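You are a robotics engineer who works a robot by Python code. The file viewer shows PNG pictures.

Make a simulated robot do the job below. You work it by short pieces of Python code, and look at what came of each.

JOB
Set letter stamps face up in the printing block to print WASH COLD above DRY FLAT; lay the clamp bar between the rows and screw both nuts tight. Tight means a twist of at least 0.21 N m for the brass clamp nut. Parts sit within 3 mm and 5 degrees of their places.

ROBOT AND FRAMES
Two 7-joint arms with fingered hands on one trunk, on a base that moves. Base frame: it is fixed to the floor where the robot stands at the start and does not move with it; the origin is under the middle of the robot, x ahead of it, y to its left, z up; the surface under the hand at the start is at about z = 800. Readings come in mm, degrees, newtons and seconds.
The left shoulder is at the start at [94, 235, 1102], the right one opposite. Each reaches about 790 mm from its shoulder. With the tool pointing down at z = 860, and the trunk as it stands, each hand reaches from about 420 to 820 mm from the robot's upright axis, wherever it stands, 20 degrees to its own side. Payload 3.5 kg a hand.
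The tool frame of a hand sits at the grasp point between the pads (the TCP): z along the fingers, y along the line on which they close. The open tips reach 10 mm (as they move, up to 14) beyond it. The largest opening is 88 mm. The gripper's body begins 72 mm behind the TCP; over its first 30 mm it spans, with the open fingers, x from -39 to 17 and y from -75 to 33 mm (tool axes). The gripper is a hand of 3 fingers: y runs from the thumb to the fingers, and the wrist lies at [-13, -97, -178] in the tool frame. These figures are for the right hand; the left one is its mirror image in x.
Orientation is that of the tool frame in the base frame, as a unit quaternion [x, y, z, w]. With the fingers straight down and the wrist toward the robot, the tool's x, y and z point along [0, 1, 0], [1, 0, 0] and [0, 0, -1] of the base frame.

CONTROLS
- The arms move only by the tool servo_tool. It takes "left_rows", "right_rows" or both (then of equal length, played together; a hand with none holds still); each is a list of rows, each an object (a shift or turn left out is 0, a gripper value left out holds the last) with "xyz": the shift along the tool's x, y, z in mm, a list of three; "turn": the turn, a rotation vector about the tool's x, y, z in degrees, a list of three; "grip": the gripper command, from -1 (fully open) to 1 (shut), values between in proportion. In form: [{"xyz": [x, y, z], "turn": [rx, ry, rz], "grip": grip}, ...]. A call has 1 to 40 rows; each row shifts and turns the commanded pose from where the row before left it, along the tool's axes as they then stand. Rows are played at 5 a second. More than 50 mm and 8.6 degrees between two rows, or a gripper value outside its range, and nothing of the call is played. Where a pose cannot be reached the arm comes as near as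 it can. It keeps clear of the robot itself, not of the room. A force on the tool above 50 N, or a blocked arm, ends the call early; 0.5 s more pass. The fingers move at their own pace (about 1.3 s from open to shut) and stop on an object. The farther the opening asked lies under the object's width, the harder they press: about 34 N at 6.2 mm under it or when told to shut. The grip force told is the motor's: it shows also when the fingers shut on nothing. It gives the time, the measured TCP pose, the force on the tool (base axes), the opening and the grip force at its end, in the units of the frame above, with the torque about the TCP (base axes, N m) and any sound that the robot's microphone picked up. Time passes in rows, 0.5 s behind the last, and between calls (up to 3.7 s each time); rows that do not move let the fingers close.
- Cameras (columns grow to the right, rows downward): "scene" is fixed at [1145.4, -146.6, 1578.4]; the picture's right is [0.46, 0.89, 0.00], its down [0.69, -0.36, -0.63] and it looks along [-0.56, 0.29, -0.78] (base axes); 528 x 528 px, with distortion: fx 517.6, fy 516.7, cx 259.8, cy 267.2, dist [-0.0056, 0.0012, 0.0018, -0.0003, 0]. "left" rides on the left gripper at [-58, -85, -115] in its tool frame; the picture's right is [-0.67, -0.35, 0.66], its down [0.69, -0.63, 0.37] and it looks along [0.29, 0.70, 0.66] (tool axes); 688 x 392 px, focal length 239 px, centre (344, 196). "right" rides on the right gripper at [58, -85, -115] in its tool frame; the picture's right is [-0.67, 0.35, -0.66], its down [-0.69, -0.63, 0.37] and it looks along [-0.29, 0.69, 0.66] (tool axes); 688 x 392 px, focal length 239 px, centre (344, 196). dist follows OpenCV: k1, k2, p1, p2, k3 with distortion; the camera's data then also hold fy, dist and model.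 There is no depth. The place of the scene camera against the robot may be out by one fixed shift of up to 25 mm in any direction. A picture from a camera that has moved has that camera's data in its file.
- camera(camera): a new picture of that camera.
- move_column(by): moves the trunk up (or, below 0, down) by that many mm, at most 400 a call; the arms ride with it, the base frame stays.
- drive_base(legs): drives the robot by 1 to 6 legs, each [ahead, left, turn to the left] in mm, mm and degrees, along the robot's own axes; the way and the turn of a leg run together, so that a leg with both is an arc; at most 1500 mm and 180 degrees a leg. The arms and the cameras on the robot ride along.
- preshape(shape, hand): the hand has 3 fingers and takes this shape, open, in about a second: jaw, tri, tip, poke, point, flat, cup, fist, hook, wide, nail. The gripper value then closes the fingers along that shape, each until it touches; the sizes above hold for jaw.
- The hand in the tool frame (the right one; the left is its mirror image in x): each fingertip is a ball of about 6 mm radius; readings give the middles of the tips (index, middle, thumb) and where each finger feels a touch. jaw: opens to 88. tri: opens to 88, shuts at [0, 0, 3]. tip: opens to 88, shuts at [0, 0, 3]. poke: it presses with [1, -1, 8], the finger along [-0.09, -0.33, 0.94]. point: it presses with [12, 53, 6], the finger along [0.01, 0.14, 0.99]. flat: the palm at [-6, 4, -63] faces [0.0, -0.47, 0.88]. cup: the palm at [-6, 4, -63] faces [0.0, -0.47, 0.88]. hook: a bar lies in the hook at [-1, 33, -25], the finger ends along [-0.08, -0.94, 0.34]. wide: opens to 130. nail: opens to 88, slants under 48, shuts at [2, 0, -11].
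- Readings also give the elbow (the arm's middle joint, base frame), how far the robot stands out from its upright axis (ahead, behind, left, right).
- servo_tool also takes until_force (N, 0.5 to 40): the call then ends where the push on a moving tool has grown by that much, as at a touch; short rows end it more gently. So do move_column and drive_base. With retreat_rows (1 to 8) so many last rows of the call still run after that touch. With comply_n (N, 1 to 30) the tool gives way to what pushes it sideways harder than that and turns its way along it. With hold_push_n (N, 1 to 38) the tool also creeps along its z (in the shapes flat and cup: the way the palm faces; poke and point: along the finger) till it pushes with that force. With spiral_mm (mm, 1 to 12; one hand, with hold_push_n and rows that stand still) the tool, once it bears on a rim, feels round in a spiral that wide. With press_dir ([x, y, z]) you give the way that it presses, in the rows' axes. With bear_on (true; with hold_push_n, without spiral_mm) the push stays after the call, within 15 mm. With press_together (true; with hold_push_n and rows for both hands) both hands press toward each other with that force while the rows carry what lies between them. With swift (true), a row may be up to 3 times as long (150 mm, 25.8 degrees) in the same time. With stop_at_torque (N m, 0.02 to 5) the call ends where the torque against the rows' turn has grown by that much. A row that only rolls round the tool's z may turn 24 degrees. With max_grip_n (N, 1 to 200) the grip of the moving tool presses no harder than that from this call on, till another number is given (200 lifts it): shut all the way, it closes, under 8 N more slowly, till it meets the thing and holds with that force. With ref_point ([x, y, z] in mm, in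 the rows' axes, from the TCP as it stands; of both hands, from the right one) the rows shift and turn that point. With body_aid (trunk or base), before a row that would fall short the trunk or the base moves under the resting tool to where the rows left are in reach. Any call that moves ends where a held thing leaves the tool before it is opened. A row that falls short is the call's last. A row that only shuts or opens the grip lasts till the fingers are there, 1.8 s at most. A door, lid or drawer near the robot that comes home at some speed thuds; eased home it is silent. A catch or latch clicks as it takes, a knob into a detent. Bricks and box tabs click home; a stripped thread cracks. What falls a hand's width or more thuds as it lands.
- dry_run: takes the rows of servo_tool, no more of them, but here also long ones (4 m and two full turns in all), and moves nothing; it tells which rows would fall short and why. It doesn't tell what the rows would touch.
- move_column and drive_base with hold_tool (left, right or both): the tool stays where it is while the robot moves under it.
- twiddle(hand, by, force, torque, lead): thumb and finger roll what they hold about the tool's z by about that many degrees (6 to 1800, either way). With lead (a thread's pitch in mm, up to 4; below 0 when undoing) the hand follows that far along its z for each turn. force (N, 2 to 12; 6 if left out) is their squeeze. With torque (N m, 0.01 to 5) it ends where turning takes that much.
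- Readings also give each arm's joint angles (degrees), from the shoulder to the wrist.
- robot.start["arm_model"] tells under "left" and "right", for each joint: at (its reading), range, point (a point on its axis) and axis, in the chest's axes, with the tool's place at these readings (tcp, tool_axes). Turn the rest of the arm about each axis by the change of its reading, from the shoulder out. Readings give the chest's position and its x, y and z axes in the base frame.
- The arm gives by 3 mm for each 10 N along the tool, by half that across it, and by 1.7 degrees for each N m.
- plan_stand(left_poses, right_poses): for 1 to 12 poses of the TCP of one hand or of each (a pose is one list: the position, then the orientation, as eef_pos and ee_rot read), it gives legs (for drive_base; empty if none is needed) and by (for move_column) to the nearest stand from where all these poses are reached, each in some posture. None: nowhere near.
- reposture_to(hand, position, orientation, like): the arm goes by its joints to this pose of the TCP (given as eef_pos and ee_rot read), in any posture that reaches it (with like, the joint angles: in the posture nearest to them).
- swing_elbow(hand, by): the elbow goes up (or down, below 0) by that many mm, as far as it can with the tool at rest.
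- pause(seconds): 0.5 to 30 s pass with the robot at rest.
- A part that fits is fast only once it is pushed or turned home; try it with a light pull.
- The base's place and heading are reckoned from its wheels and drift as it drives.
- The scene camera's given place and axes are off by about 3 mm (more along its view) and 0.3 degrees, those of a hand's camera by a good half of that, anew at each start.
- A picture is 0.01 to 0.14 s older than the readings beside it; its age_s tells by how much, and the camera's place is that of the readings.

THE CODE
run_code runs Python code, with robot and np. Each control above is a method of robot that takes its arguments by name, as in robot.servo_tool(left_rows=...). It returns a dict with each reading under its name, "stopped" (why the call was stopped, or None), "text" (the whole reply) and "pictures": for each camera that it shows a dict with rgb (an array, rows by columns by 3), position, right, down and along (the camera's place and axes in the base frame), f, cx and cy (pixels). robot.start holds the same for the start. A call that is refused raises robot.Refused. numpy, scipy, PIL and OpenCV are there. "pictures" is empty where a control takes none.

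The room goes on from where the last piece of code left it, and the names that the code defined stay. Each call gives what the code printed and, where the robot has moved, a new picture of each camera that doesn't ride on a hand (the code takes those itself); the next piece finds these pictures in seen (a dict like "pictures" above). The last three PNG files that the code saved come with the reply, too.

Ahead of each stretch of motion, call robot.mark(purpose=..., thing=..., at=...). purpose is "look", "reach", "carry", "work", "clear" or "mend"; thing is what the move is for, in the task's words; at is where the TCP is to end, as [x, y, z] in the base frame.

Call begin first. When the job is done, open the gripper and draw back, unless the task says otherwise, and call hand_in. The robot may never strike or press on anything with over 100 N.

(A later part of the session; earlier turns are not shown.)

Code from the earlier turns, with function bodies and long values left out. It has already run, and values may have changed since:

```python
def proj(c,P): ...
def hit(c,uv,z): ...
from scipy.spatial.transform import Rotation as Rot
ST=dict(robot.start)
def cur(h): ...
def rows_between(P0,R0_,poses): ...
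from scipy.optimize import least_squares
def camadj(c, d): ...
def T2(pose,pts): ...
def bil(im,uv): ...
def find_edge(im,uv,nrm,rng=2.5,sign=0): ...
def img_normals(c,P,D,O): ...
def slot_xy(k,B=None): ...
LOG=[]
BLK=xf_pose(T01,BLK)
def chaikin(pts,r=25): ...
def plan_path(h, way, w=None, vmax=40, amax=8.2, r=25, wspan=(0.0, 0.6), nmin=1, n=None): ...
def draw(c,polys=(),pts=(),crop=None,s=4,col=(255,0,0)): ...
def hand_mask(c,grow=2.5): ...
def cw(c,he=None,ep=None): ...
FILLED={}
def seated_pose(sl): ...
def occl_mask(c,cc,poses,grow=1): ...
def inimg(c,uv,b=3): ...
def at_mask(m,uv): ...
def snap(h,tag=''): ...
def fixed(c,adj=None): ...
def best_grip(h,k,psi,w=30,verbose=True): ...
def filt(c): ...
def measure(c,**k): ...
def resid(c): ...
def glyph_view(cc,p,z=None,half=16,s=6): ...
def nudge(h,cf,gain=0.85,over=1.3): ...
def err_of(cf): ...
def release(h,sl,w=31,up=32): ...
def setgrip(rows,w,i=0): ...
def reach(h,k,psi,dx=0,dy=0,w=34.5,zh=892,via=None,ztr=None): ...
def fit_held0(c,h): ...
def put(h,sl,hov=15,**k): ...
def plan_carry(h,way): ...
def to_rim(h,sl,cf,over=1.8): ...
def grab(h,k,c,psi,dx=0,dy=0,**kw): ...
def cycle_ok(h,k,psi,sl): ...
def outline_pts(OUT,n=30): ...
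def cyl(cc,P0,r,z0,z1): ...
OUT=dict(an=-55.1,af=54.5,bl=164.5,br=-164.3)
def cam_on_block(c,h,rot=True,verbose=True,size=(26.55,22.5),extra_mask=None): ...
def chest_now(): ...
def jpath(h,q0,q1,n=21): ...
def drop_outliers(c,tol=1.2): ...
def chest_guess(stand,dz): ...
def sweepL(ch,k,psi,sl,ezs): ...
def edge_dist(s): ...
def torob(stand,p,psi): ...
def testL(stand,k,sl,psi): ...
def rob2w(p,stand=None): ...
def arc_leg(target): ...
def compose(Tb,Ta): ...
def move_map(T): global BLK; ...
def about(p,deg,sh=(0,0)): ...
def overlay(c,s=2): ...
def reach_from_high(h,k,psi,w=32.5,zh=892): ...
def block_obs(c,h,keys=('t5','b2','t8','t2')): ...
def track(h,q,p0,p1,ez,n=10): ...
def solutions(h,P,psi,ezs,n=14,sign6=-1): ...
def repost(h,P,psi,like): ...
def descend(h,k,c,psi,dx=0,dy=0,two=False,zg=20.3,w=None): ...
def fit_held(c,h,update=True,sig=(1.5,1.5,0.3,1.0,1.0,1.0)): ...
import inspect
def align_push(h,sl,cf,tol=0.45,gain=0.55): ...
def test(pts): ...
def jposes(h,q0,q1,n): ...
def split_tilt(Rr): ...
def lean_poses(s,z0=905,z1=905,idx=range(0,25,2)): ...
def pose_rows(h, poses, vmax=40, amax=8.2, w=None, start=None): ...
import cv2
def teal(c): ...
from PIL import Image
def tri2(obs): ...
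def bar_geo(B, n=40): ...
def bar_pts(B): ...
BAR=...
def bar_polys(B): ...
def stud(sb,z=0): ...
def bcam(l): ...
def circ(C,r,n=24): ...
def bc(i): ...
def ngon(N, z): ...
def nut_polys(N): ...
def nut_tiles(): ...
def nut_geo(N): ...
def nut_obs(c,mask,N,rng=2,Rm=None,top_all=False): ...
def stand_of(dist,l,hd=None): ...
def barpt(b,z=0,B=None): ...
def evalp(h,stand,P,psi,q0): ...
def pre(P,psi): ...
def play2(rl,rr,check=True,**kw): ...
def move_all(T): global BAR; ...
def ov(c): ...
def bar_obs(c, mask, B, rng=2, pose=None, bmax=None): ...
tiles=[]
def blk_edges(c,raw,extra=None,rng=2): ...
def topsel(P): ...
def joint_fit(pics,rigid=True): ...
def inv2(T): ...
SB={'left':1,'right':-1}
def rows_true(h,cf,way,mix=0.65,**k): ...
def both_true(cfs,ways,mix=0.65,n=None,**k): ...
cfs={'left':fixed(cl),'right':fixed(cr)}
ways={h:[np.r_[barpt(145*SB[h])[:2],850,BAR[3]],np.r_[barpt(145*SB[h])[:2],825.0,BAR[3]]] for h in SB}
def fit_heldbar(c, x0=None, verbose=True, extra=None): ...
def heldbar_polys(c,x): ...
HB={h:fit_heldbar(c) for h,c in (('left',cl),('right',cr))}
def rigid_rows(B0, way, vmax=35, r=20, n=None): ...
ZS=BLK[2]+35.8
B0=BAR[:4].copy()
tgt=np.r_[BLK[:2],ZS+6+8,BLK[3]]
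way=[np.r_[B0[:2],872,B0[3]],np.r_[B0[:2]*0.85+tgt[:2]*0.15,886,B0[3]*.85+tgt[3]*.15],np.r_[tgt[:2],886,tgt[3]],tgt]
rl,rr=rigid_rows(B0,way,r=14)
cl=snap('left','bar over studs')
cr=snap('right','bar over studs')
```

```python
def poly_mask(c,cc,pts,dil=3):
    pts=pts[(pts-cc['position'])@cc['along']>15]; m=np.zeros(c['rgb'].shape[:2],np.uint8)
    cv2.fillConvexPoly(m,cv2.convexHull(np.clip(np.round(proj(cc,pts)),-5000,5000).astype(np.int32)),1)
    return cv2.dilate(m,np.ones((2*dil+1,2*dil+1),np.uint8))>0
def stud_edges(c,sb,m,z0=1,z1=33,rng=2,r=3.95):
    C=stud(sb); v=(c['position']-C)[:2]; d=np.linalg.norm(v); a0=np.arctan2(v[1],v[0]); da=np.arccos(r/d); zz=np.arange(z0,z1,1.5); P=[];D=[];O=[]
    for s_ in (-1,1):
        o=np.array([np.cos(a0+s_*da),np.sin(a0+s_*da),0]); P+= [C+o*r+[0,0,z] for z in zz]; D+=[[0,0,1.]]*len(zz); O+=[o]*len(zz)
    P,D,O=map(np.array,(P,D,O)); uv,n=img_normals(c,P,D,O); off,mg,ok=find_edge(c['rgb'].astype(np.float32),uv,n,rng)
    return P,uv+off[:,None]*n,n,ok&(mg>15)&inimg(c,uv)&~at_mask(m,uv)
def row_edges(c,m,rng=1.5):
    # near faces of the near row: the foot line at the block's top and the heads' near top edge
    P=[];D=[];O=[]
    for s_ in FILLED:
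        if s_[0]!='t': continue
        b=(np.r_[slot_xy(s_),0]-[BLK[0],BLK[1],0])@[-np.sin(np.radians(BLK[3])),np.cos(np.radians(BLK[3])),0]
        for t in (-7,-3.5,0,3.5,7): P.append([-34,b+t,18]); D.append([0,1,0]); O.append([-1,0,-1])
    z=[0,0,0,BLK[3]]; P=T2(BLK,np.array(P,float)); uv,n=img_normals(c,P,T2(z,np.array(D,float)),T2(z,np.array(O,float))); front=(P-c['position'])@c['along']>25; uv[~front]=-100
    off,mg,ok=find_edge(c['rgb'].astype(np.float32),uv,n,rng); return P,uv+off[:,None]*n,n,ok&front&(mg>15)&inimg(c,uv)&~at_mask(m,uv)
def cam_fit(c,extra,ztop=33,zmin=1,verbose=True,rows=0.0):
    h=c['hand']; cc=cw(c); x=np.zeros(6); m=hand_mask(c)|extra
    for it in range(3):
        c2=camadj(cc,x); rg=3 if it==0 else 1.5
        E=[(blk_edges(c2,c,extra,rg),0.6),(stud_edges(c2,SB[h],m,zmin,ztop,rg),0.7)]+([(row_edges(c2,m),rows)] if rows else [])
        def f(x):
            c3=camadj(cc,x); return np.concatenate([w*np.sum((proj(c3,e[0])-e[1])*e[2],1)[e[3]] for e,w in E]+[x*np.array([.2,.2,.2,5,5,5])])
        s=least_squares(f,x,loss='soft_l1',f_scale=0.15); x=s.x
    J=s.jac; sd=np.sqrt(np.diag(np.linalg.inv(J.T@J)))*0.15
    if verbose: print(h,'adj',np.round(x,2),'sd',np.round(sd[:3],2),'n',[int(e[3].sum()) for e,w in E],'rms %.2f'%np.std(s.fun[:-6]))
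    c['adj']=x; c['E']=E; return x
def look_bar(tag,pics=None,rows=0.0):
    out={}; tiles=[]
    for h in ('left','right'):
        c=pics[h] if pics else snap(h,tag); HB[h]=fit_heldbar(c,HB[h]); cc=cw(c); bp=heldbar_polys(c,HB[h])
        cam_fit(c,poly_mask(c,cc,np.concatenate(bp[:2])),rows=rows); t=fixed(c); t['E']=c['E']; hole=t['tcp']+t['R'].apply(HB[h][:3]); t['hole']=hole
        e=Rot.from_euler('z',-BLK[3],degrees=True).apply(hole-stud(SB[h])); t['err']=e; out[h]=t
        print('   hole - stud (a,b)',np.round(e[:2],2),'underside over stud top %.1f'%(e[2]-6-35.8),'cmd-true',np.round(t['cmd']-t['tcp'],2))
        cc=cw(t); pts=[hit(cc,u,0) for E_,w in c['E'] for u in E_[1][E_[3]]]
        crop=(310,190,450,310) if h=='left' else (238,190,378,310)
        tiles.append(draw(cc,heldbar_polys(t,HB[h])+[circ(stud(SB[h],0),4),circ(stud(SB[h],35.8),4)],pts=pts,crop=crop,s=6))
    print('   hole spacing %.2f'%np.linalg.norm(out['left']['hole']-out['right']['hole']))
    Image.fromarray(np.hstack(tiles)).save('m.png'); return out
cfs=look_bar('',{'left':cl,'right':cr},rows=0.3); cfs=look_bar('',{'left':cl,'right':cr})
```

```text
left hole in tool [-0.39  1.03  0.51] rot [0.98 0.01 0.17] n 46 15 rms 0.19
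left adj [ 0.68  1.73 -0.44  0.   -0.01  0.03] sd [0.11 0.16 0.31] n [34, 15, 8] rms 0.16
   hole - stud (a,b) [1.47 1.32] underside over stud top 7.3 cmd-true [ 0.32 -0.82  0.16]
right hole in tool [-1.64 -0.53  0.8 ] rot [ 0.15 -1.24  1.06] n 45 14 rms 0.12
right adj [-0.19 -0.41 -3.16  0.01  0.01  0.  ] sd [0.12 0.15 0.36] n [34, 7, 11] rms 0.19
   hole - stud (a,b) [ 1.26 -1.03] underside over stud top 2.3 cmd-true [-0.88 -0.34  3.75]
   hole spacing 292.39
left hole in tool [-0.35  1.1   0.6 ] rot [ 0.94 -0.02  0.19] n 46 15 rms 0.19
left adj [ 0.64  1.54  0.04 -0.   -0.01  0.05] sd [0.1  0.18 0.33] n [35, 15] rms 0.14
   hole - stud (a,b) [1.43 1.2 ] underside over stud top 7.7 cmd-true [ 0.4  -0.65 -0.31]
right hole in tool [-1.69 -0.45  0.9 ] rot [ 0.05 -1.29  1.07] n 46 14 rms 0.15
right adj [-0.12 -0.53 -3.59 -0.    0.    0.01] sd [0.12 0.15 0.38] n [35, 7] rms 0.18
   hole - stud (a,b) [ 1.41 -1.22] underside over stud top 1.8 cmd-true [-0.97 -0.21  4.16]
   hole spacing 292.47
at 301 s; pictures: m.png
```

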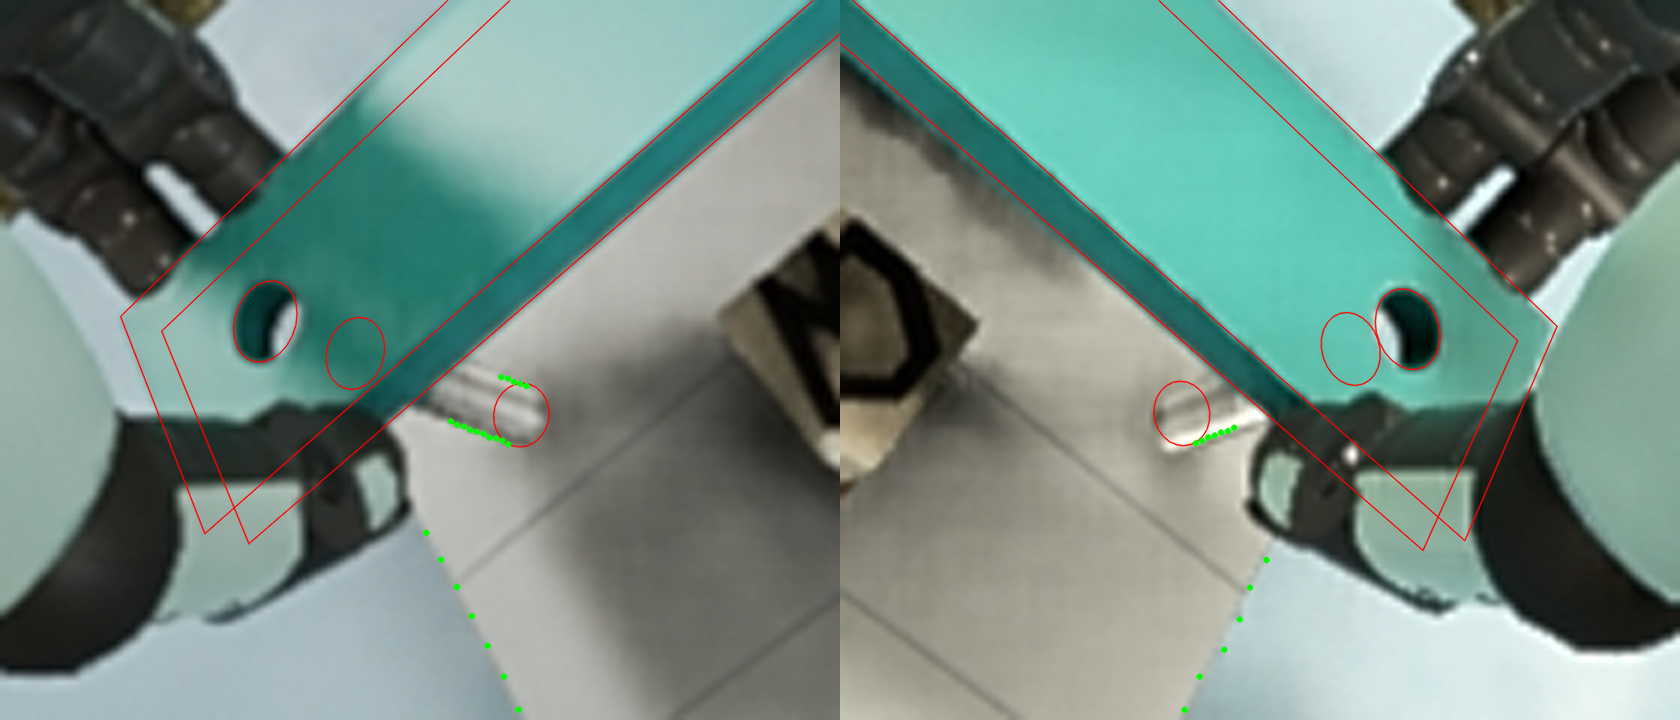

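```python
print(OUT); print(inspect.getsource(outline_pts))
# cameras of early pictures, fitted on the then empty pockets
FULL=dict(FILLED); order=['b7','b1','b4','b5','t3','t2','t8','t1','b6','t0','t6','b2','b0','t5','t7']
def early(i):
    tag=LOG[i]['tag']; sl=tag.split()[-1]; 
    FILLED.clear(); FILLED.update({s:FULL[s] for s in order[:order.index(sl)+1]})
    x_,n_=cam_on_block(LOG[i],LOG[i]['hand'],verbose=False); occ=[seated_pose(s) for s in FILLED]
    FILLED.clear(); FILLED.update(FULL); cc=cw(fixed(LOG[i],x_[:6])); return cc,hand_mask(LOG[i])|occl_mask(LOG[i],cc,occ,3),n_
aa=np.arange(-56,56,0.1); import matplotlib
EA={}
for i in (12,20,32,39,48,56,64,81,91,112):
    EA[i]=early(i); print(i,LOG[i]['tag'],EA[i][2])
tiles=[]
for i in (20,56,12,112):
    cc=EA[i][0]; A_,B_=np.meshgrid(np.arange(58,-58,-0.25),np.arange(170,-170,-0.25),indexing='ij'); Pw=T2(BLK,np.stack([A_,B_,0*A_],-1)); u=proj(cc,Pw.reshape(-1,3)).reshape(A_.shape+(2,)).astype(np.float32)
    u[((Pw-cc['position'])@cc['along'])<10]=-10
    tiles.append(cv2.remap(cc['rgb'],u[...,0],u[...,1],cv2.INTER_CUBIC))
Image.fromarray(np.vstack(tiles)).save('m.png')
```

```text
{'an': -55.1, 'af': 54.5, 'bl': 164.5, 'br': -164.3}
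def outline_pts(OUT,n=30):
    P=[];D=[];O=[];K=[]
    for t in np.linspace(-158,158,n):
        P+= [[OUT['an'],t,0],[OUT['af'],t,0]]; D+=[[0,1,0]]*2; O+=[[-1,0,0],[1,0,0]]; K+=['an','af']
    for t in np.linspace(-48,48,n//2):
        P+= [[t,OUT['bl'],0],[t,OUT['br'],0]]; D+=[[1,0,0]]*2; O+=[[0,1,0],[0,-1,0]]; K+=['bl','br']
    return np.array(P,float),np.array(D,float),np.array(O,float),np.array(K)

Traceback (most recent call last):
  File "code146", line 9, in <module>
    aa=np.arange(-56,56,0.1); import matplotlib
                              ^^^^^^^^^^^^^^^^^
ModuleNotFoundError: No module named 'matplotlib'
at 301 s; pictures: none, as the robot has not moved
```

```python
EA={}
for i in (12,20,32,39,48,56,64,81,91,112):
    EA[i]=early(i); print(i,LOG[i]['tag'],EA[i][2])
def topview(cc,s=0.25):
    A_,B_=np.meshgrid(np.arange(58,-58,-s),np.arange(170,-170,-s),indexing='ij'); Pw=T2(BLK,np.stack([A_,B_,0*A_],-1)); u=proj(cc,Pw.reshape(-1,3)).reshape(A_.shape+(2,)).astype(np.float32)
    u[((Pw-cc['position'])@cc['along'])<10]=-10
    return cv2.remap(cc['rgb'],u[...,0],u[...,1],cv2.INTER_CUBIC)
Image.fromarray(np.vstack([topview(EA[i][0]) for i in (20,56,12,112)])).save('m.png')
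```

```text
12 after b7 (306, 69)
20 after b1 (223, 86)
32 after b4 (268, 75)
39 after b5 (243, 62)
48 after t3 (195, 94)
56 after t2 (184, 84)
64 after t8 (153, 51)
81 after b6 (117, 59)
91 after t0 (78, 61)
112 after b2 (52, 38)
at 301 s; pictures: m.png
```

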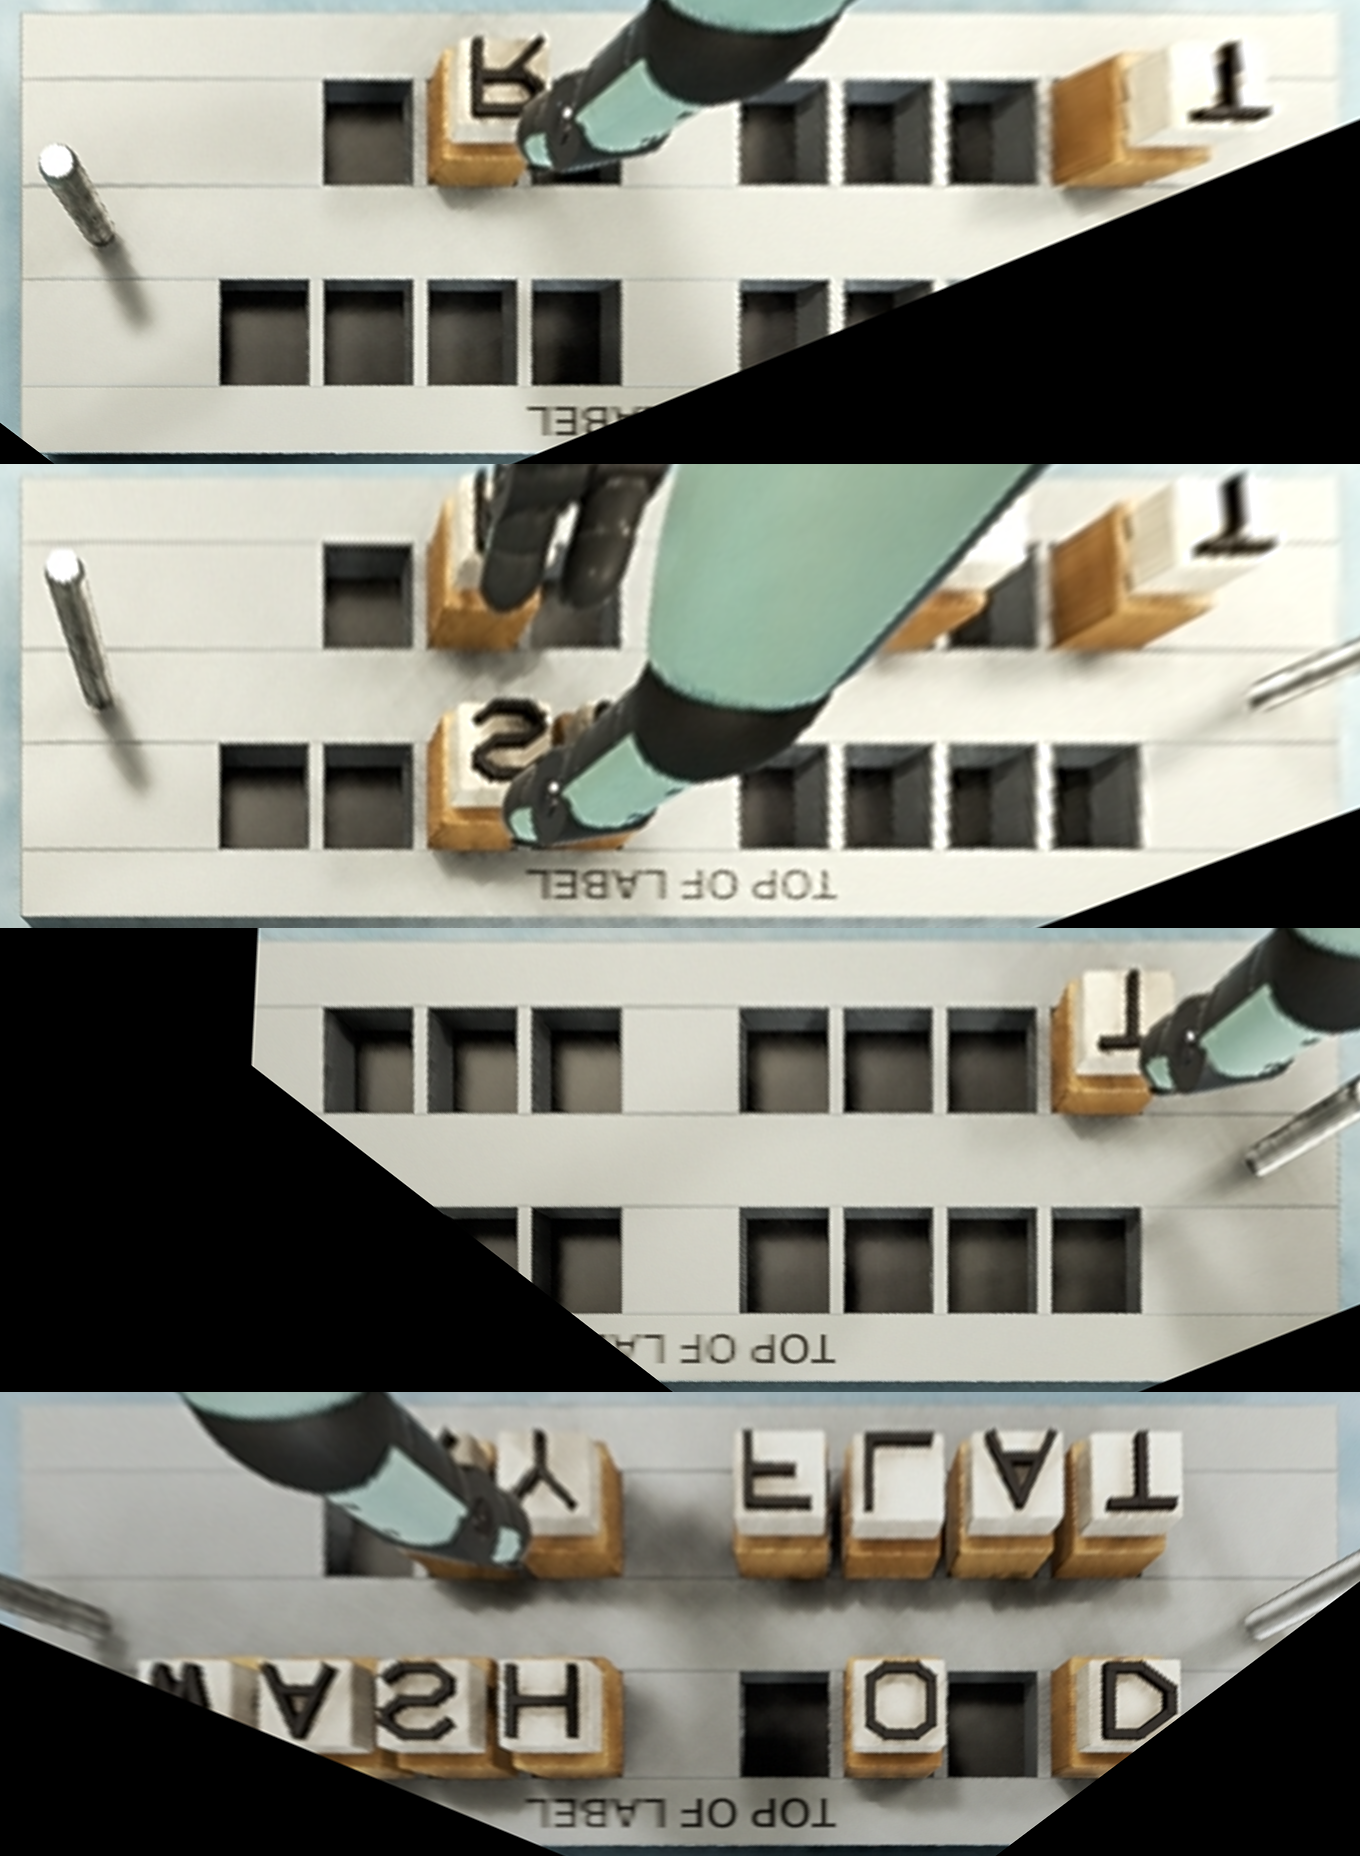

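```python
from scipy.ndimage import gaussian_filter, gaussian_filter1d
def find_valley(c,P,D,O,rng=2):
    g=c['rgb'].astype(np.float32).mean(2); uv,n=img_normals(c,P,D,O); t=np.arange(-rng-2,rng+2.01,0.125); tg=np.stack([-n[:,1],n[:,0]],1)
    prof=np.mean([bil(g,(uv+s*tg)[:,None,:]+t[None,:,None]*n[:,None,:]) for s in (-1.5,-.5,.5,1.5)],0)
    v=(prof[:,:-24]+prof[:,24:])/2-prof[:,12:-12]; tt=t[12:-12]; k=v.argmax(1); m=v.max(1); w=np.clip(v-0.5*m[:,None],0,None)*(np.abs(tt[None]-tt[k][:,None])<1.2)
    off=(w*tt).sum(1)/(w.sum(1)+1e-9); return uv+off[:,None]*n,n,(k>0)&(k<len(tt)-1)&(m>3)&inimg(c,uv)&((P-c['position'])@c['along']>25)
SEAM={-38.4:-38.4,-11.6:-11.6,11.6:11.6}
def seam_pts(a):
    bs=np.r_[np.arange(121,161,2.5),-np.arange(121,161,2.5),np.arange(-10,11,2.5)]; P=np.c_[np.full(len(bs),a),bs,0*bs]; z=[0,0,0,BLK[3]]
    return T2(BLK,P),T2(z,np.tile([0,1.,0],(len(bs),1))),T2(z,np.tile([1.,0,0],(len(bs),1)))
toblk=lambda P: Rot.from_euler('z',-BLK[3],degrees=True).apply(np.array(P)-BLK[:3])
for a in SEAM:
    o=[]
    for i,(cc,m,n_) in EA.items():
        P,D,O=seam_pts(a); tg,n,ok=find_valley(cc,P,D,O,1.5); ok&=~at_mask(m,tg)&(np.linalg.norm(P-cc['position'],axis=1)<210)
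        if ok.sum()>5: o.append(np.median(toblk(hit(cc,tg[ok],BLK[2]))[:,0]))
    print(a,np.round(o,2),np.median(o).round(2)); SEAM[a]=float(np.median(o))
# the outline as each camera sees it near each end
for i,(cc,m,n_) in EA.items():
    Pw,tg,n,ok=blk_edges(cc,LOG[i],m); Po,Do,Oo,K=outline_pts(OUT,50); q=toblk(hit(cc,tg,BLK[2])); ok=ok&(np.linalg.norm(Pw-cc['position'],axis=1)<230)
    print(i,LOG[i]['hand'],{kk:np.median(q[ok&(K==kk),0 if kk[0]=='a' else 1]).round(2) for kk in OUT if (ok&(K==kk)).sum()>4})
```

```text
-38.4 [-38.52 -38.51 -38.45 -38.48 -38.3  -38.29 -38.54 -38.37 -38.37 -38.43] -38.44
-11.6 [-11.58 -11.7  -11.58 -11.62 -11.51 -11.51 -11.58 -11.53 -11.67 -11.62] -11.58
11.6 [11.58 11.63 11.71 11.6  11.73 11.72 11.67 11.65 11.58 11.54] 11.64
12 right {'an': np.float64(-55.27), 'af': np.float64(54.56), 'br': np.float64(-164.92)}
20 right {'an': np.float64(-55.17), 'af': np.float64(54.61), 'bl': np.float64(164.49)}
32 right {'an': np.float64(-55.24), 'af': np.float64(54.54)}
39 right {'an': np.float64(-55.21), 'af': np.float64(54.51)}
48 right {'an': np.float64(-55.08), 'bl': np.float64(164.59)}
56 right {'an': np.float64(-55.07), 'af': np.float64(54.55), 'bl': np.float64(164.5)}
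64 right {'an': np.float64(-55.09)}
81 right {'an': np.float64(-55.17), 'af': np.float64(54.48), 'br': np.float64(-164.33)}
91 right {'an': np.float64(-55.07), 'bl': np.float64(164.53)}
112 left {'an': np.float64(-55.25), 'af': np.float64(54.45)}
at 301 s; pictures: none, as the robot has not moved
```

```python
OUT['br']=-164.5
TA,TB=np.meshgrid(np.arange(-52.5,-41.5,0.25),np.arange(-44,44,0.25),indexing='ij')
def tsample(cc,da=0,db=0):
    Pw=T2(BLK,np.stack([TA+da,TB+db,0*TA],-1)).reshape(-1,3); u=proj(cc,Pw); ok=inimg(cc,u)&((Pw-cc['position'])@cc['along']>25)
    g=cv2.remap(cc['rgb'].astype(np.float32).mean(2),u[:,0].reshape(TA.shape).astype(np.float32),u[:,1].reshape(TA.shape).astype(np.float32),cv2.INTER_CUBIC,borderMode=cv2.BORDER_REPLICATE)
    return g,ok.reshape(TA.shape),u
def hp(g): return gaussian_filter(g,1.2)/gaussian_filter(g,10)-1
TREF=(hp(tsample(EA[56][0])[0])+hp(tsample(EA[112][0])[0]))/2
def text_obs(cc,m):
    g,ok,u=tsample(cc); ok=ok&~at_mask(m,u).reshape(TA.shape); ok=cv2.erode(ok.astype(np.uint8),np.ones((9,9),np.uint8),borderValue=0)>0
    if (ok&(TREF<-0.1)).sum()<250: return None
    def f(d): 
        x=hp(tsample(cc,*d)[0])[ok]; return x/np.linalg.norm(x)-TREF[ok]/np.linalg.norm(TREF[ok])
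    d0=min([(a,b) for a in(-.8,0,.8) for b in (-2,-1,0,1,2)],key=lambda d:np.sum(f(d)**2))
    s=least_squares(f,np.array(d0)+1e-2,diff_step=None,x_scale=1,jac=lambda d:np.stack([(f(d+e)-f(d-e))/0.2 for e in np.eye(2)*0.1],1))
    w=(TREF**2)*ok; ctr=np.array([(TA*w).sum()/w.sum(),(TB*w).sum()/w.sum(),0])
    return T2(BLK,ctr),proj(cc,T2(BLK,ctr+np.r_[s.x,0])),s.x,1-s.cost
for i in (20,48,56,12,112,64): 
    o=text_obs(EA[i][0],EA[i][1]); print(i,None if o is None else (np.round(o[2],2),round(o[3],2)))
def cam_fit(c,extra,verbose=True,rows=0,seams=(-38.4,-11.6,11.6)):
    h=c['hand']; cc=cw(c); x=np.zeros(6)
    for it in range(4):
        c2=camadj(cc,x); rg=3 if it==0 else 1.5; m=hand_mask(c)|extra|occl_mask(c,c2,[seated_pose(s) for s in FILLED],2)
        m=m|poly_mask(c,c2,np.r_[circ(stud(SB[h],0),4),circ(stud(SB[h],36),4)],2)
        E=[(blk_edges(c2,c,extra,rg),0.5)]
        for a in seams:
            P,D,O=seam_pts(SEAM[a]); tg,n,ok=find_valley(c2,P,D,O,rg); E.append(((P,tg,n,ok&~at_mask(m,tg)&(np.linalg.norm(P-cc['position'],axis=1)<230)),0.7))
        to=text_obs(c2,m) if it>0 else None
        def f(x):
            c3=camadj(cc,x); return np.concatenate([w*np.sum((proj(c3,e[0])-e[1])*e[2],1)[e[3]] for e,w in E]+([np.tile(proj(c3,to[0])-to[1],4)*0.5] if to else [])+[x*np.array([.15,.15,.15,5,5,5])])
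        s=least_squares(f,x,loss='soft_l1',f_scale=0.12); x=s.x
    J=s.jac; sd=np.sqrt(np.diag(np.linalg.inv(J.T@J)))*0.15
    if verbose: print(h,'adj',np.round(x,2),'sd',np.round(sd[:3],2),'n',[int(e[3].sum()) for e,w in E],'text',None if to is None else np.round(to[2],2),'rms %.2f'%np.std(s.fun[:-6]))
    c['adj']=x; c['E']=E; return x
cfs=look_bar('',{'left':cl,'right':cr})
```

```text
20 (array([-0.08, -0.12]), np.float32(0.94))
48 (array([ 0.03, -0.07]), np.float32(0.98))
56 (array([ 0.06, -0.14]), np.float32(0.97))
12 (array([0.  , 0.21]), np.float32(0.97))
112 (array([-0.04,  0.07]), np.float32(0.99))
64 (array([0.12, 0.28]), np.float32(0.96))
left hole in tool [-0.38  1.04  0.52] rot [0.97 0.01 0.17] n 46 15 rms 0.19
left adj [ 0.67  1.85 -0.37 -0.01 -0.02  0.06] sd [0.12 0.13 0.11] n [34, 24, 23, 0] text [ 0.04 -0.08] rms 0.07
   hole - stud (a,b) [1.48 1.46] underside over stud top 7.4 cmd-true [ 0.34 -0.96  0.09]
right hole in tool [-1.68 -0.46  0.88] rot [ 0.05 -1.3   1.07] n 46 14 rms 0.15
right adj [-0.91  0.83  0.27  0.   -0.01  0.05] sd [0.11 0.12 0.12] n [34, 24, 23, 0] text [0.01 0.08] rms 0.08
   hole - stud (a,b) [0.86 0.31] underside over stud top 5.7 cmd-true [-0.25 -1.64  0.28]
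   hole spacing 291.16
at 301 s; pictures: m.png
```

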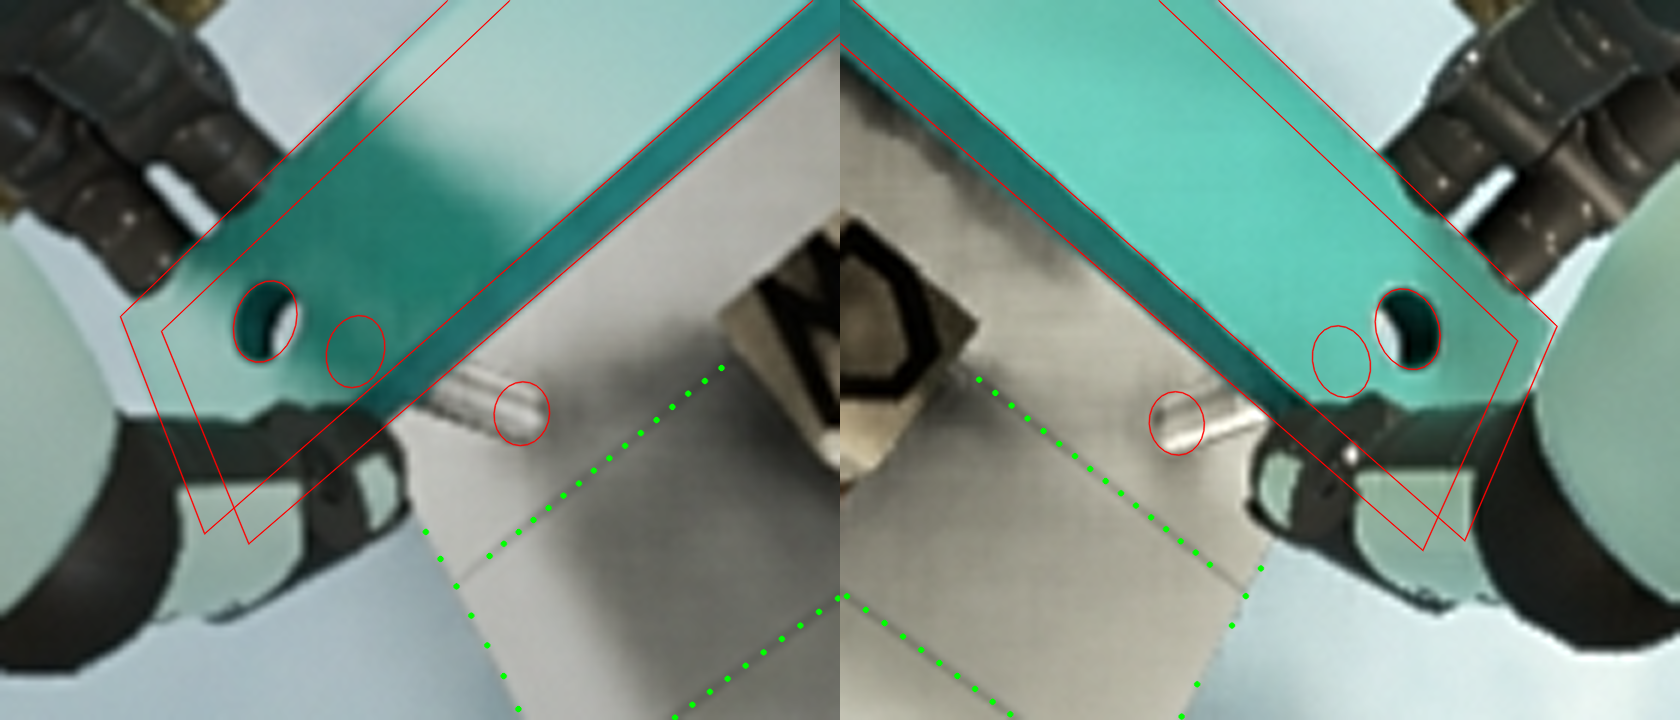

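```python
def fit_bar2(ts,S=290.,verbose=True):
    # x: centre (a,b,z) in the block's frame, rotation vector (deg), width, hole diameter, length
    Rb=Rot.from_euler('z',BLK[3],degrees=True); cs={h:cw(ts[h]) for h in ts}; ctr=toblk((ts['left']['hole']+ts['right']['hole'])/2); d=toblk(ts['left']['hole'])-toblk(ts['right']['hole'])
    x=np.r_[ctr,np.degrees(d[2]/290),0,np.degrees(-d[0]/290),BAR[5],BAR[8],BAR[4]]
    def model(x): return np.r_[0,0,0,0,x[8],x[6],6.5,S,x[7]],(BLK[:3]+Rb.apply(x[:3]),(Rb*Rot.from_rotvec(np.radians(x[3:6]))).as_matrix())
    for it in range(4):
        B,ps=model(x); OB={h:bar_obs(cs[h],hand_mask(ts[h]),B,3 if it==0 else 1.5,pose=ps,bmax=lambda P:(P[:,2]>-0.1)&(P[:,1]*SB[h]>0)&((np.abs(P[:,1])<128)|(np.abs(P[:,0])<6))) for h in ts}
        def f(x):
            B,(o,Rm)=model(x); g=bar_geo(B); Pw=np.r_[g[0],g[4]]@Rm.T+o; wt=np.r_[np.full(len(g[0]),0.6),np.ones(len(g[4]))]
            return np.concatenate([(np.sum((proj(cs[h],Pw)-OB[h][0])*OB[h][1],1)*wt)[OB[h][2]] for h in ts]+[[x[4]*0.3,(x[8]-BAR[4])*0.1]])
        s=least_squares(f,x,loss='soft_l1',f_scale=0.15); x=s.x
    B,(o,Rm)=model(x); sd=np.sqrt(np.diag(np.linalg.inv(s.jac.T@s.jac)))*0.15
    if verbose: print('bar',np.round(x,2),'sd',np.round(sd[:6],2),'rms %.2f'%np.std(s.fun))
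    for h in ts:
        t=ts[h]; t['hole']=o+Rm@[0,SB[h]*S/2,0]; t['err']=toblk(t['hole'])-[0,145*SB[h],0]; t['bar']=[p@Rm.T+o for p in bar_polys(B)]
        print('  ',h,'hole - stud (a,b)',np.round(t['err'][:2],2),'top over block %.1f'%t['err'][2],'underside over stud top %.1f'%(t['err'][2]-41.8),'in tool',np.round(t['R'].inv().apply(t['hole']-t['tcp']),2))
    return x
x=fit_bar2(cfs); x=fit_bar2(cfs,289.5); x=fit_bar2(cfs)
```

```text
bar [  0.32   0.78  49.43   0.37  -1.07  -0.06  28.07   8.71 323.2 ] sd [0.06 0.19 0.07 0.14 0.95 0.1 ] rms 0.19
   left hole - stud (a,b) [0.46 0.77] top over block 50.4 underside over stud top 8.6 in tool [-1.07  0.04 -0.68]
   right hole - stud (a,b) [0.17 0.78] top over block 48.5 underside over stud top 6.7 in tool [-1.2  -1.15 -0.06]
bar [ -0.04   0.76  49.92   0.38  -1.03  -0.06  27.96   8.67 323.2 ] sd [0.06 0.19 0.07 0.14 0.94 0.1 ] rms 0.18
   left hole - stud (a,b) [0.09 0.51] top over block 50.9 underside over stud top 9.1 in tool [-1.33 -0.33 -1.18]
   right hole - stud (a,b) [-0.17  1.02] top over block 49.0 underside over stud top 7.2 in tool [-0.96 -1.49 -0.54]
bar [  0.32   0.78  49.43   0.37  -1.08  -0.07  28.07   8.71 323.2 ] sd [0.06 0.19 0.07 0.14 0.95 0.1 ] rms 0.18
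   left hole - stud (a,b) [0.47 0.78] top over block 50.4 underside over stud top 8.6 in tool [-1.06  0.05 -0.66]
   right hole - stud (a,b) [0.16 0.79] top over block 48.5 underside over stud top 6.7 in tool [-1.19 -1.16 -0.07]
at 301 s; pictures: none, as the robot has not moved
```

```python
def shift_rows(h,d,n,fr=None):
    v=cur(h)[1].inv().apply(d); fr=np.ones(n)/n if fr is None else fr
    return [{'xyz':[float(a) for a in v*f]} for f in fr]
Rb=Rot.from_euler('z',BLK[3],degrees=True)
dl=Rb.apply([-0.7,-0.7,-6.9]); dr=Rb.apply([-0.35,-0.7,-5.0])
play2(shift_rows('left',dl,2),shift_rows('right',dr,2),check=False)
cfs=look_bar('bar at studs'); x=fit_bar2(cfs)
```

```text
left t 301.3 stop None pos [845.5 209.4 863.5] psi 7.22 tilt [0.15 0.17] F [-0.1, 2.2, -0.5] w 21.9 gf 20.1 q [ 105   34 -107   52  100  -48   62] elb [ 482  301 1131]
right t 301.3 stop None pos [881.4 -77.8 865.5] psi 7.13 tilt [0.15 0.17] F [0.6, -1.7, -1.3] w 20.1 gf 20.3 q [ 89  36 -69  52  78 -66  60] elb [ 549 -268 1070]
   | left_touch: [[-6.1, 15.1, 2.2], [9.4, 14.6, 2.7], [-1.6, -14.4, 3.0]] | right_touch: [[4.9, 12.5, 3.1], [-9.4, 13.8, 3.3], [0.7, -14.9, 1.2]] | left joints allow a turn about the tool's z of: [40.0, -40.0] | right joints allow a turn about the tool's z of: [40.0, -40.0]
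left hole in tool [-0.77  0.39 -0.15] rot [ 1.44 -0.19  0.43] n 44 15 rms 0.19
left adj [-0.66  0.17 -0.69 -0.01 -0.01  0.11] sd [0.1  0.13 0.11] n [32, 23, 23, 0] text [ 0.03 -0.06] rms 0.08
   hole - stud (a,b) [ 0.85 -0.35] underside over stud top 1.3 cmd-true [-0.6  -0.61  0.12]
right hole in tool [-1.39 -0.88  0.28] rot [ 1.29 -0.65  0.68] n 45 14 rms 0.16
right adj [ 0.56  1.02  0.04 -0.01 -0.01  0.03] sd [0.1  0.13 0.12] n [32, 23, 22, 0] text [-0.05  0.02] rms 0.07
   hole - stud (a,b) [-1.15 -1.01] underside over stud top 1.1 cmd-true [ 0.85 -0.74  0.41]
   hole spacing 290.67
bar [ -0.65  -0.71  43.69   0.04   0.27  -0.36  28.57   8.65 323.2 ] sd [0.05 0.19 0.07 0.14 0.54 0.1 ] rms 0.21
   left hole - stud (a,b) [ 0.27 -0.71] top over block 43.8 underside over stud top 2.0 in tool [-1.14 -0.18 -0.82]
   right hole - stud (a,b) [-1.57 -0.71] top over block 43.6 underside over stud top 1.8 in tool [-1.08 -1.29 -0.37]
at 301 s; pictures: scene, m.png
```

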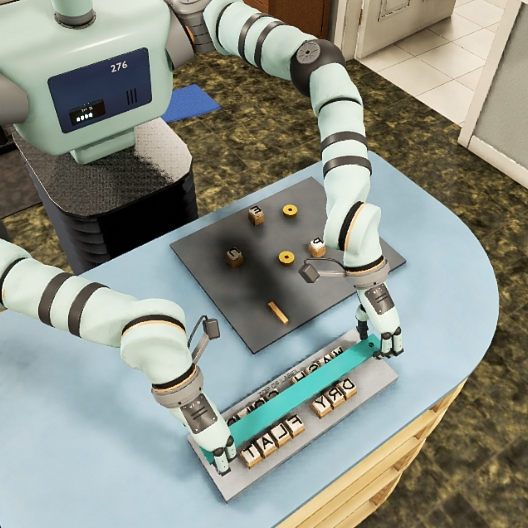

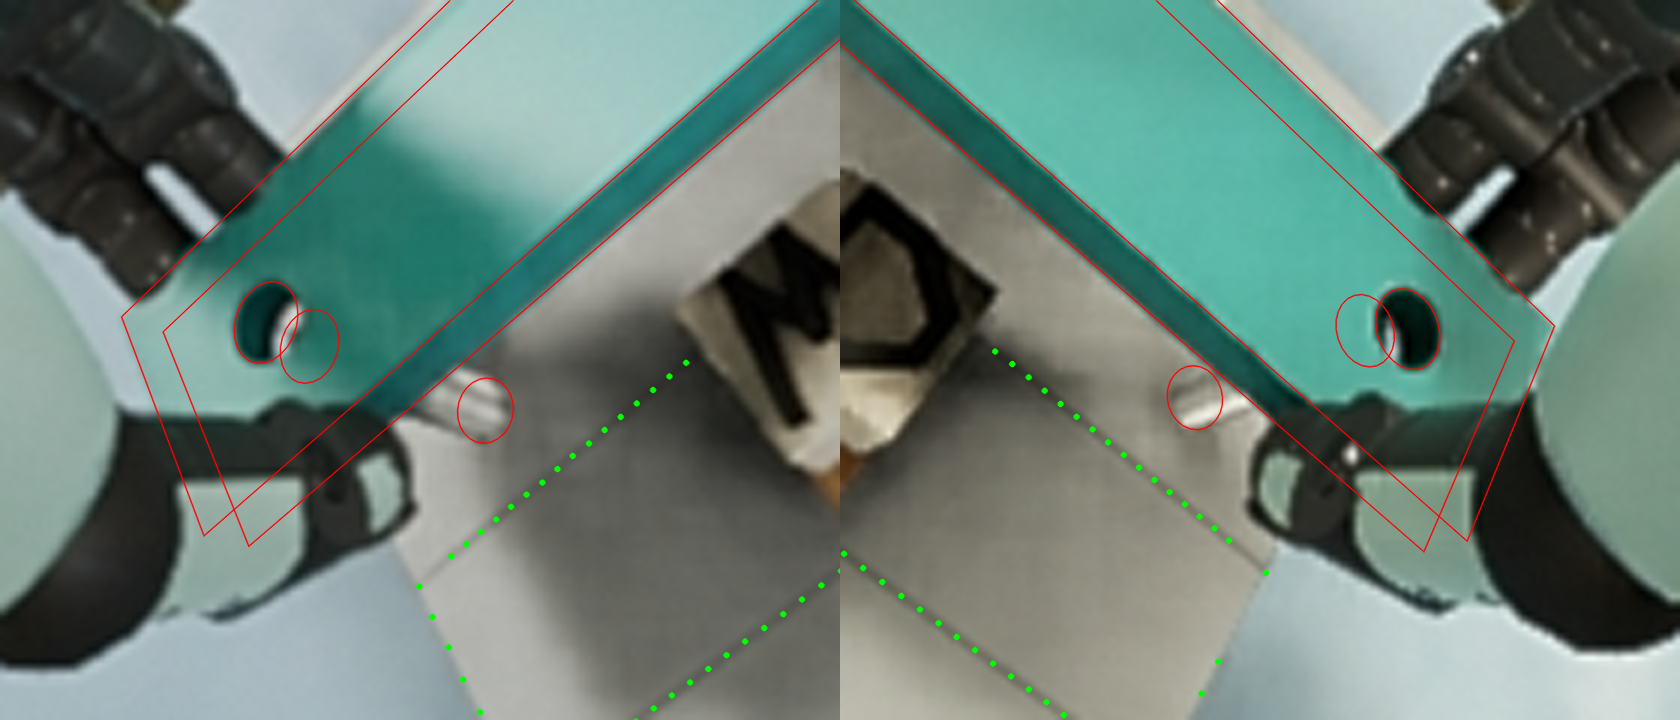

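```python
play2(shift_rows('left',Rb.apply([-0.25,0.45,-0.3]),1),shift_rows('right',Rb.apply([1.0,0.45,-0.3]),1),check=False)
cfs=look_bar('bar at studs'); x=fit_bar2(cfs)
```

```text
left t 301.8 stop None pos [845.4 209.6 863.3] psi 7.22 tilt [0.07 0.25] F [-0.7, 2.3, -0.5] w 21.8 gf 19.8 q [ 105   34 -107   52  100  -48   62] elb [ 482  301 1131]
right t 301.8 stop None pos [882.5 -76.9 863. ] psi 7.22 tilt [0.15 0.17] F [0.9, -2.4, -0.6] w 19.8 gf 20.2 q [ 89  36 -69  51  78 -66  59] elb [ 548 -266 1066]
   | left_touch: [[-5.9, 15.4, 2.9], [9.0, 15.4, 2.6], [-1.5, -13.8, 3.7]] | right_touch: [[4.7, 13.5, 2.4], [-8.6, 12.7, 2.9], [0.2, -16.5, 1.7]] | left joints allow a turn about the tool's z of: [40.0, -40.0] | right joints allow a turn about the tool's z of: [40.0, -40.0]
left hole in tool [-0.64  0.63  0.17] rot [ 1.44 -0.59  0.49] n 44 14 rms 0.19
left adj [-0.7   0.14 -0.4  -0.02 -0.02  0.09] sd [0.13 0.19 0.13] n [33, 24, 22, 0] text [ 0.15 -0.2 ] rms 0.10
   hole - stud (a,b) [ 0.99 -0.13] underside over stud top 1.1 cmd-true [-0.81 -0.3  -0.32]
right hole in tool [-1.53 -0.82  0.32] rot [ 1.28  0.03 -0.01] n 46 14 rms 0.28
right adj [-0.53  0.58 -0.44  0.   -0.01  0.02] sd [0.1  0.12 0.12] n [33, 24, 22, 0] text [0.01 0.07] rms 0.08
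   hole - stud (a,b) [ 0.23 -0.87] underside over stud top 0.8 cmd-true [ 0.52 -0.52  0.47]
   hole spacing 290.74
bar [  0.06  -0.67  43.36   0.17   0.41  -0.05  28.74   8.66 323.2 ] sd [0.05 0.19 0.07 0.14 0.64 0.1 ] rms 0.25
   left hole - stud (a,b) [ 0.2  -0.67] top over block 43.8 underside over stud top 2.0 in tool [-1.17 -0.15 -0.7 ]
   right hole - stud (a,b) [-0.07 -0.67] top over block 42.9 underside over stud top 1.1 in tool [-1.32 -1.12 -0.04]
at 302 s; pictures: scene, m.png
```

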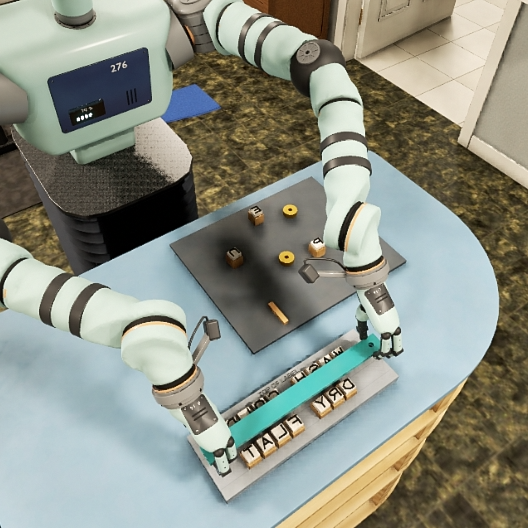

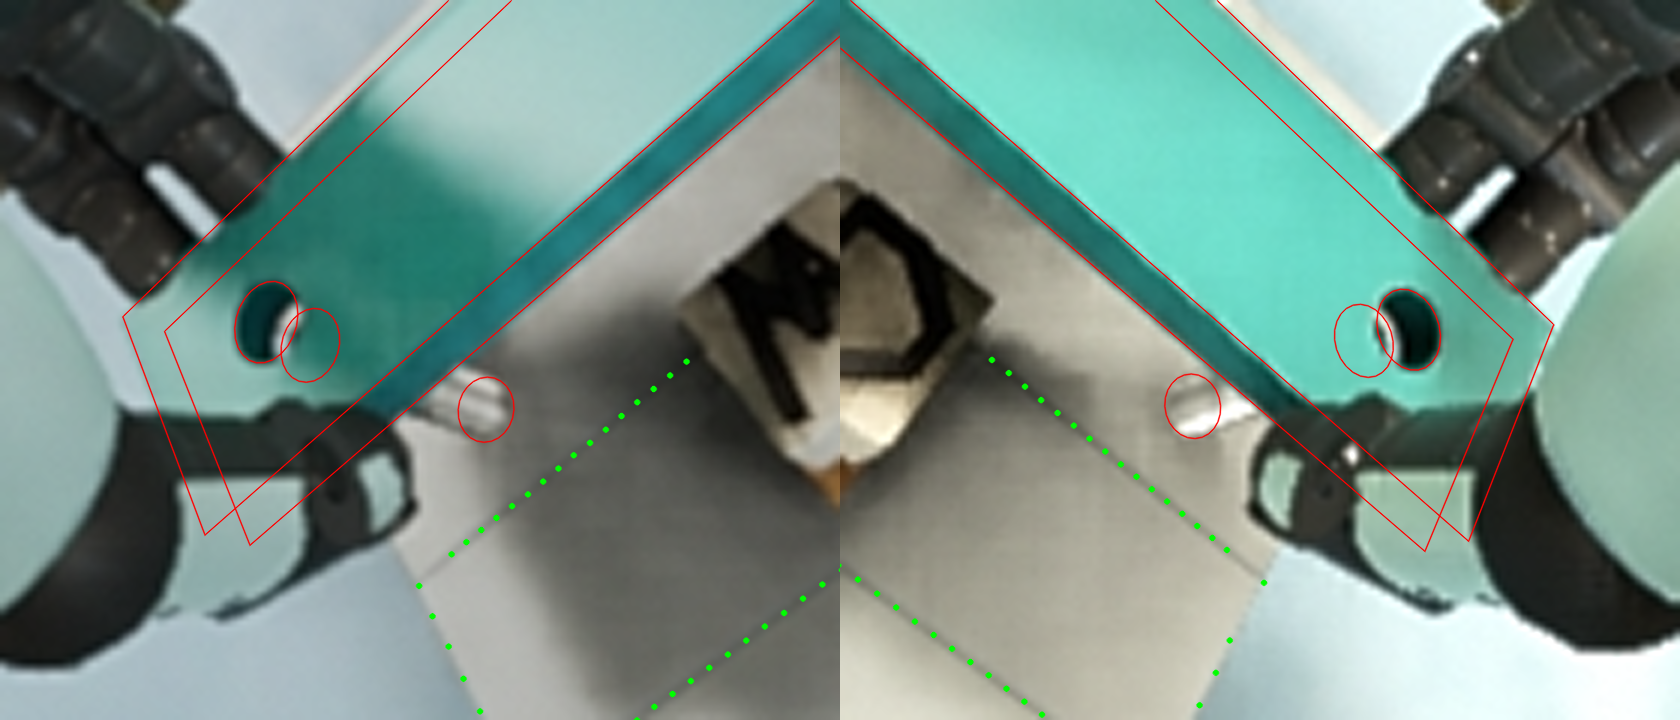

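```python
dz=[1.2,1.5,2,3,4,4,4,3,2,1.5,1,1]
rl=shift_rows('left',Rb.apply([0.1,0.8,-0.5]),1)+[shift_rows('left',[0,0,-d],1)[0] for d in dz]
rr=shift_rows('right',Rb.apply([-0.1,0.8,-0.2]),1)+[shift_rows('right',[0,0,-d],1)[0] for d in dz]
play2(rl,rr,check=False,until_force=4)
cfs=look_bar('bar down'); x=fit_bar2(cfs)
```

```text
left t 304.8 stop stopped in row 12 (left hand): the force on the tool changed by as much as was asked; the commanded pose now lies on the row's line, as far along as the tool got pos [843.6 212.1 840.5] psi 7.06 tilt [-0.1   0.24] F [0.7, 1.4, 1.9] w 21.8 gf 20.0 q [ 102   33 -107   50   98  -46   62] elb [ 485  301 1116]
right t 304.8 stop stopped in row 12 (left hand): the force on the tool changed by as much as was asked; the commanded pose now lies on the row's line, as far along as the tool got pos [882.5 -76.5 839.6] psi 7.13 tilt [0.23 0.26] F [0.3, -4.0, 1.2] w 19.8 gf 20.1 q [ 87  34 -69  49  76 -62  58] elb [ 545 -260 1055]
   | left_touch: [[-5.4, 15.0, 2.9], [9.2, 15.0, 2.8], [-1.4, -13.4, 3.4]] | right_touch: [[5.4, 13.4, 3.6], [-10.0, 11.9, 3.1], [-0.1, -16.2, 1.6]] | left joints allow a turn about the tool's z of: [40.0, -40.0] | right joints allow a turn about the tool's z of: [40.0, -40.0] | stopped in row 12 (left hand): the force on the tool changed by as much as was asked; the commanded pose now lies on the row's line, as far along as the tool got
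left hole in tool [-1.58 -0.45 -1.33] rot [ 0.55 -0.06 -0.37] n 44 13 rms 0.27
left adj [ 0.45  0.69  0.69  0.01 -0.   -0.02] sd [0.07 0.11 0.09] n [32, 23, 9, 0] text [ 0.05 -0.04] rms 0.07
   hole - stud (a,b) [-1.42  0.15] underside over stud top -21.1 cmd-true [ 0.66 -0.49 -1.34]
right hole in tool [-7.6   7.35 12.16] rot [-7.96  0.2  -0.38] n 39 14 rms 0.45
right adj [-0.46  0.08 -0.96  0.02 -0.04  0.01] sd [0.14 0.15 0.13] n [37, 23, 14, 0] text [-0.05  0.03] rms 0.09
   hole - stud (a,b) [ 8.97 -6.11] underside over stud top -34.9 cmd-true [-0.06 -0.55 -0.83]
   hole spacing 296.76
bar [  1.67   0.87  17.07  -0.14  -2.36   0.04  28.75   6.96 323.2 ] sd [0.11 0.25 0.11 0.2  1.72 0.13] rms 0.35
   left hole - stud (a,b) [1.58 0.87] top over block 16.7 underside over stud top -25.1 in tool [-0.86  2.54  2.61]
   right hole - stud (a,b) [1.76 0.87] top over block 17.4 underside over stud top -24.4 in tool [-0.6   0.18  1.67]
at 305 s; pictures: scene, m.png
```

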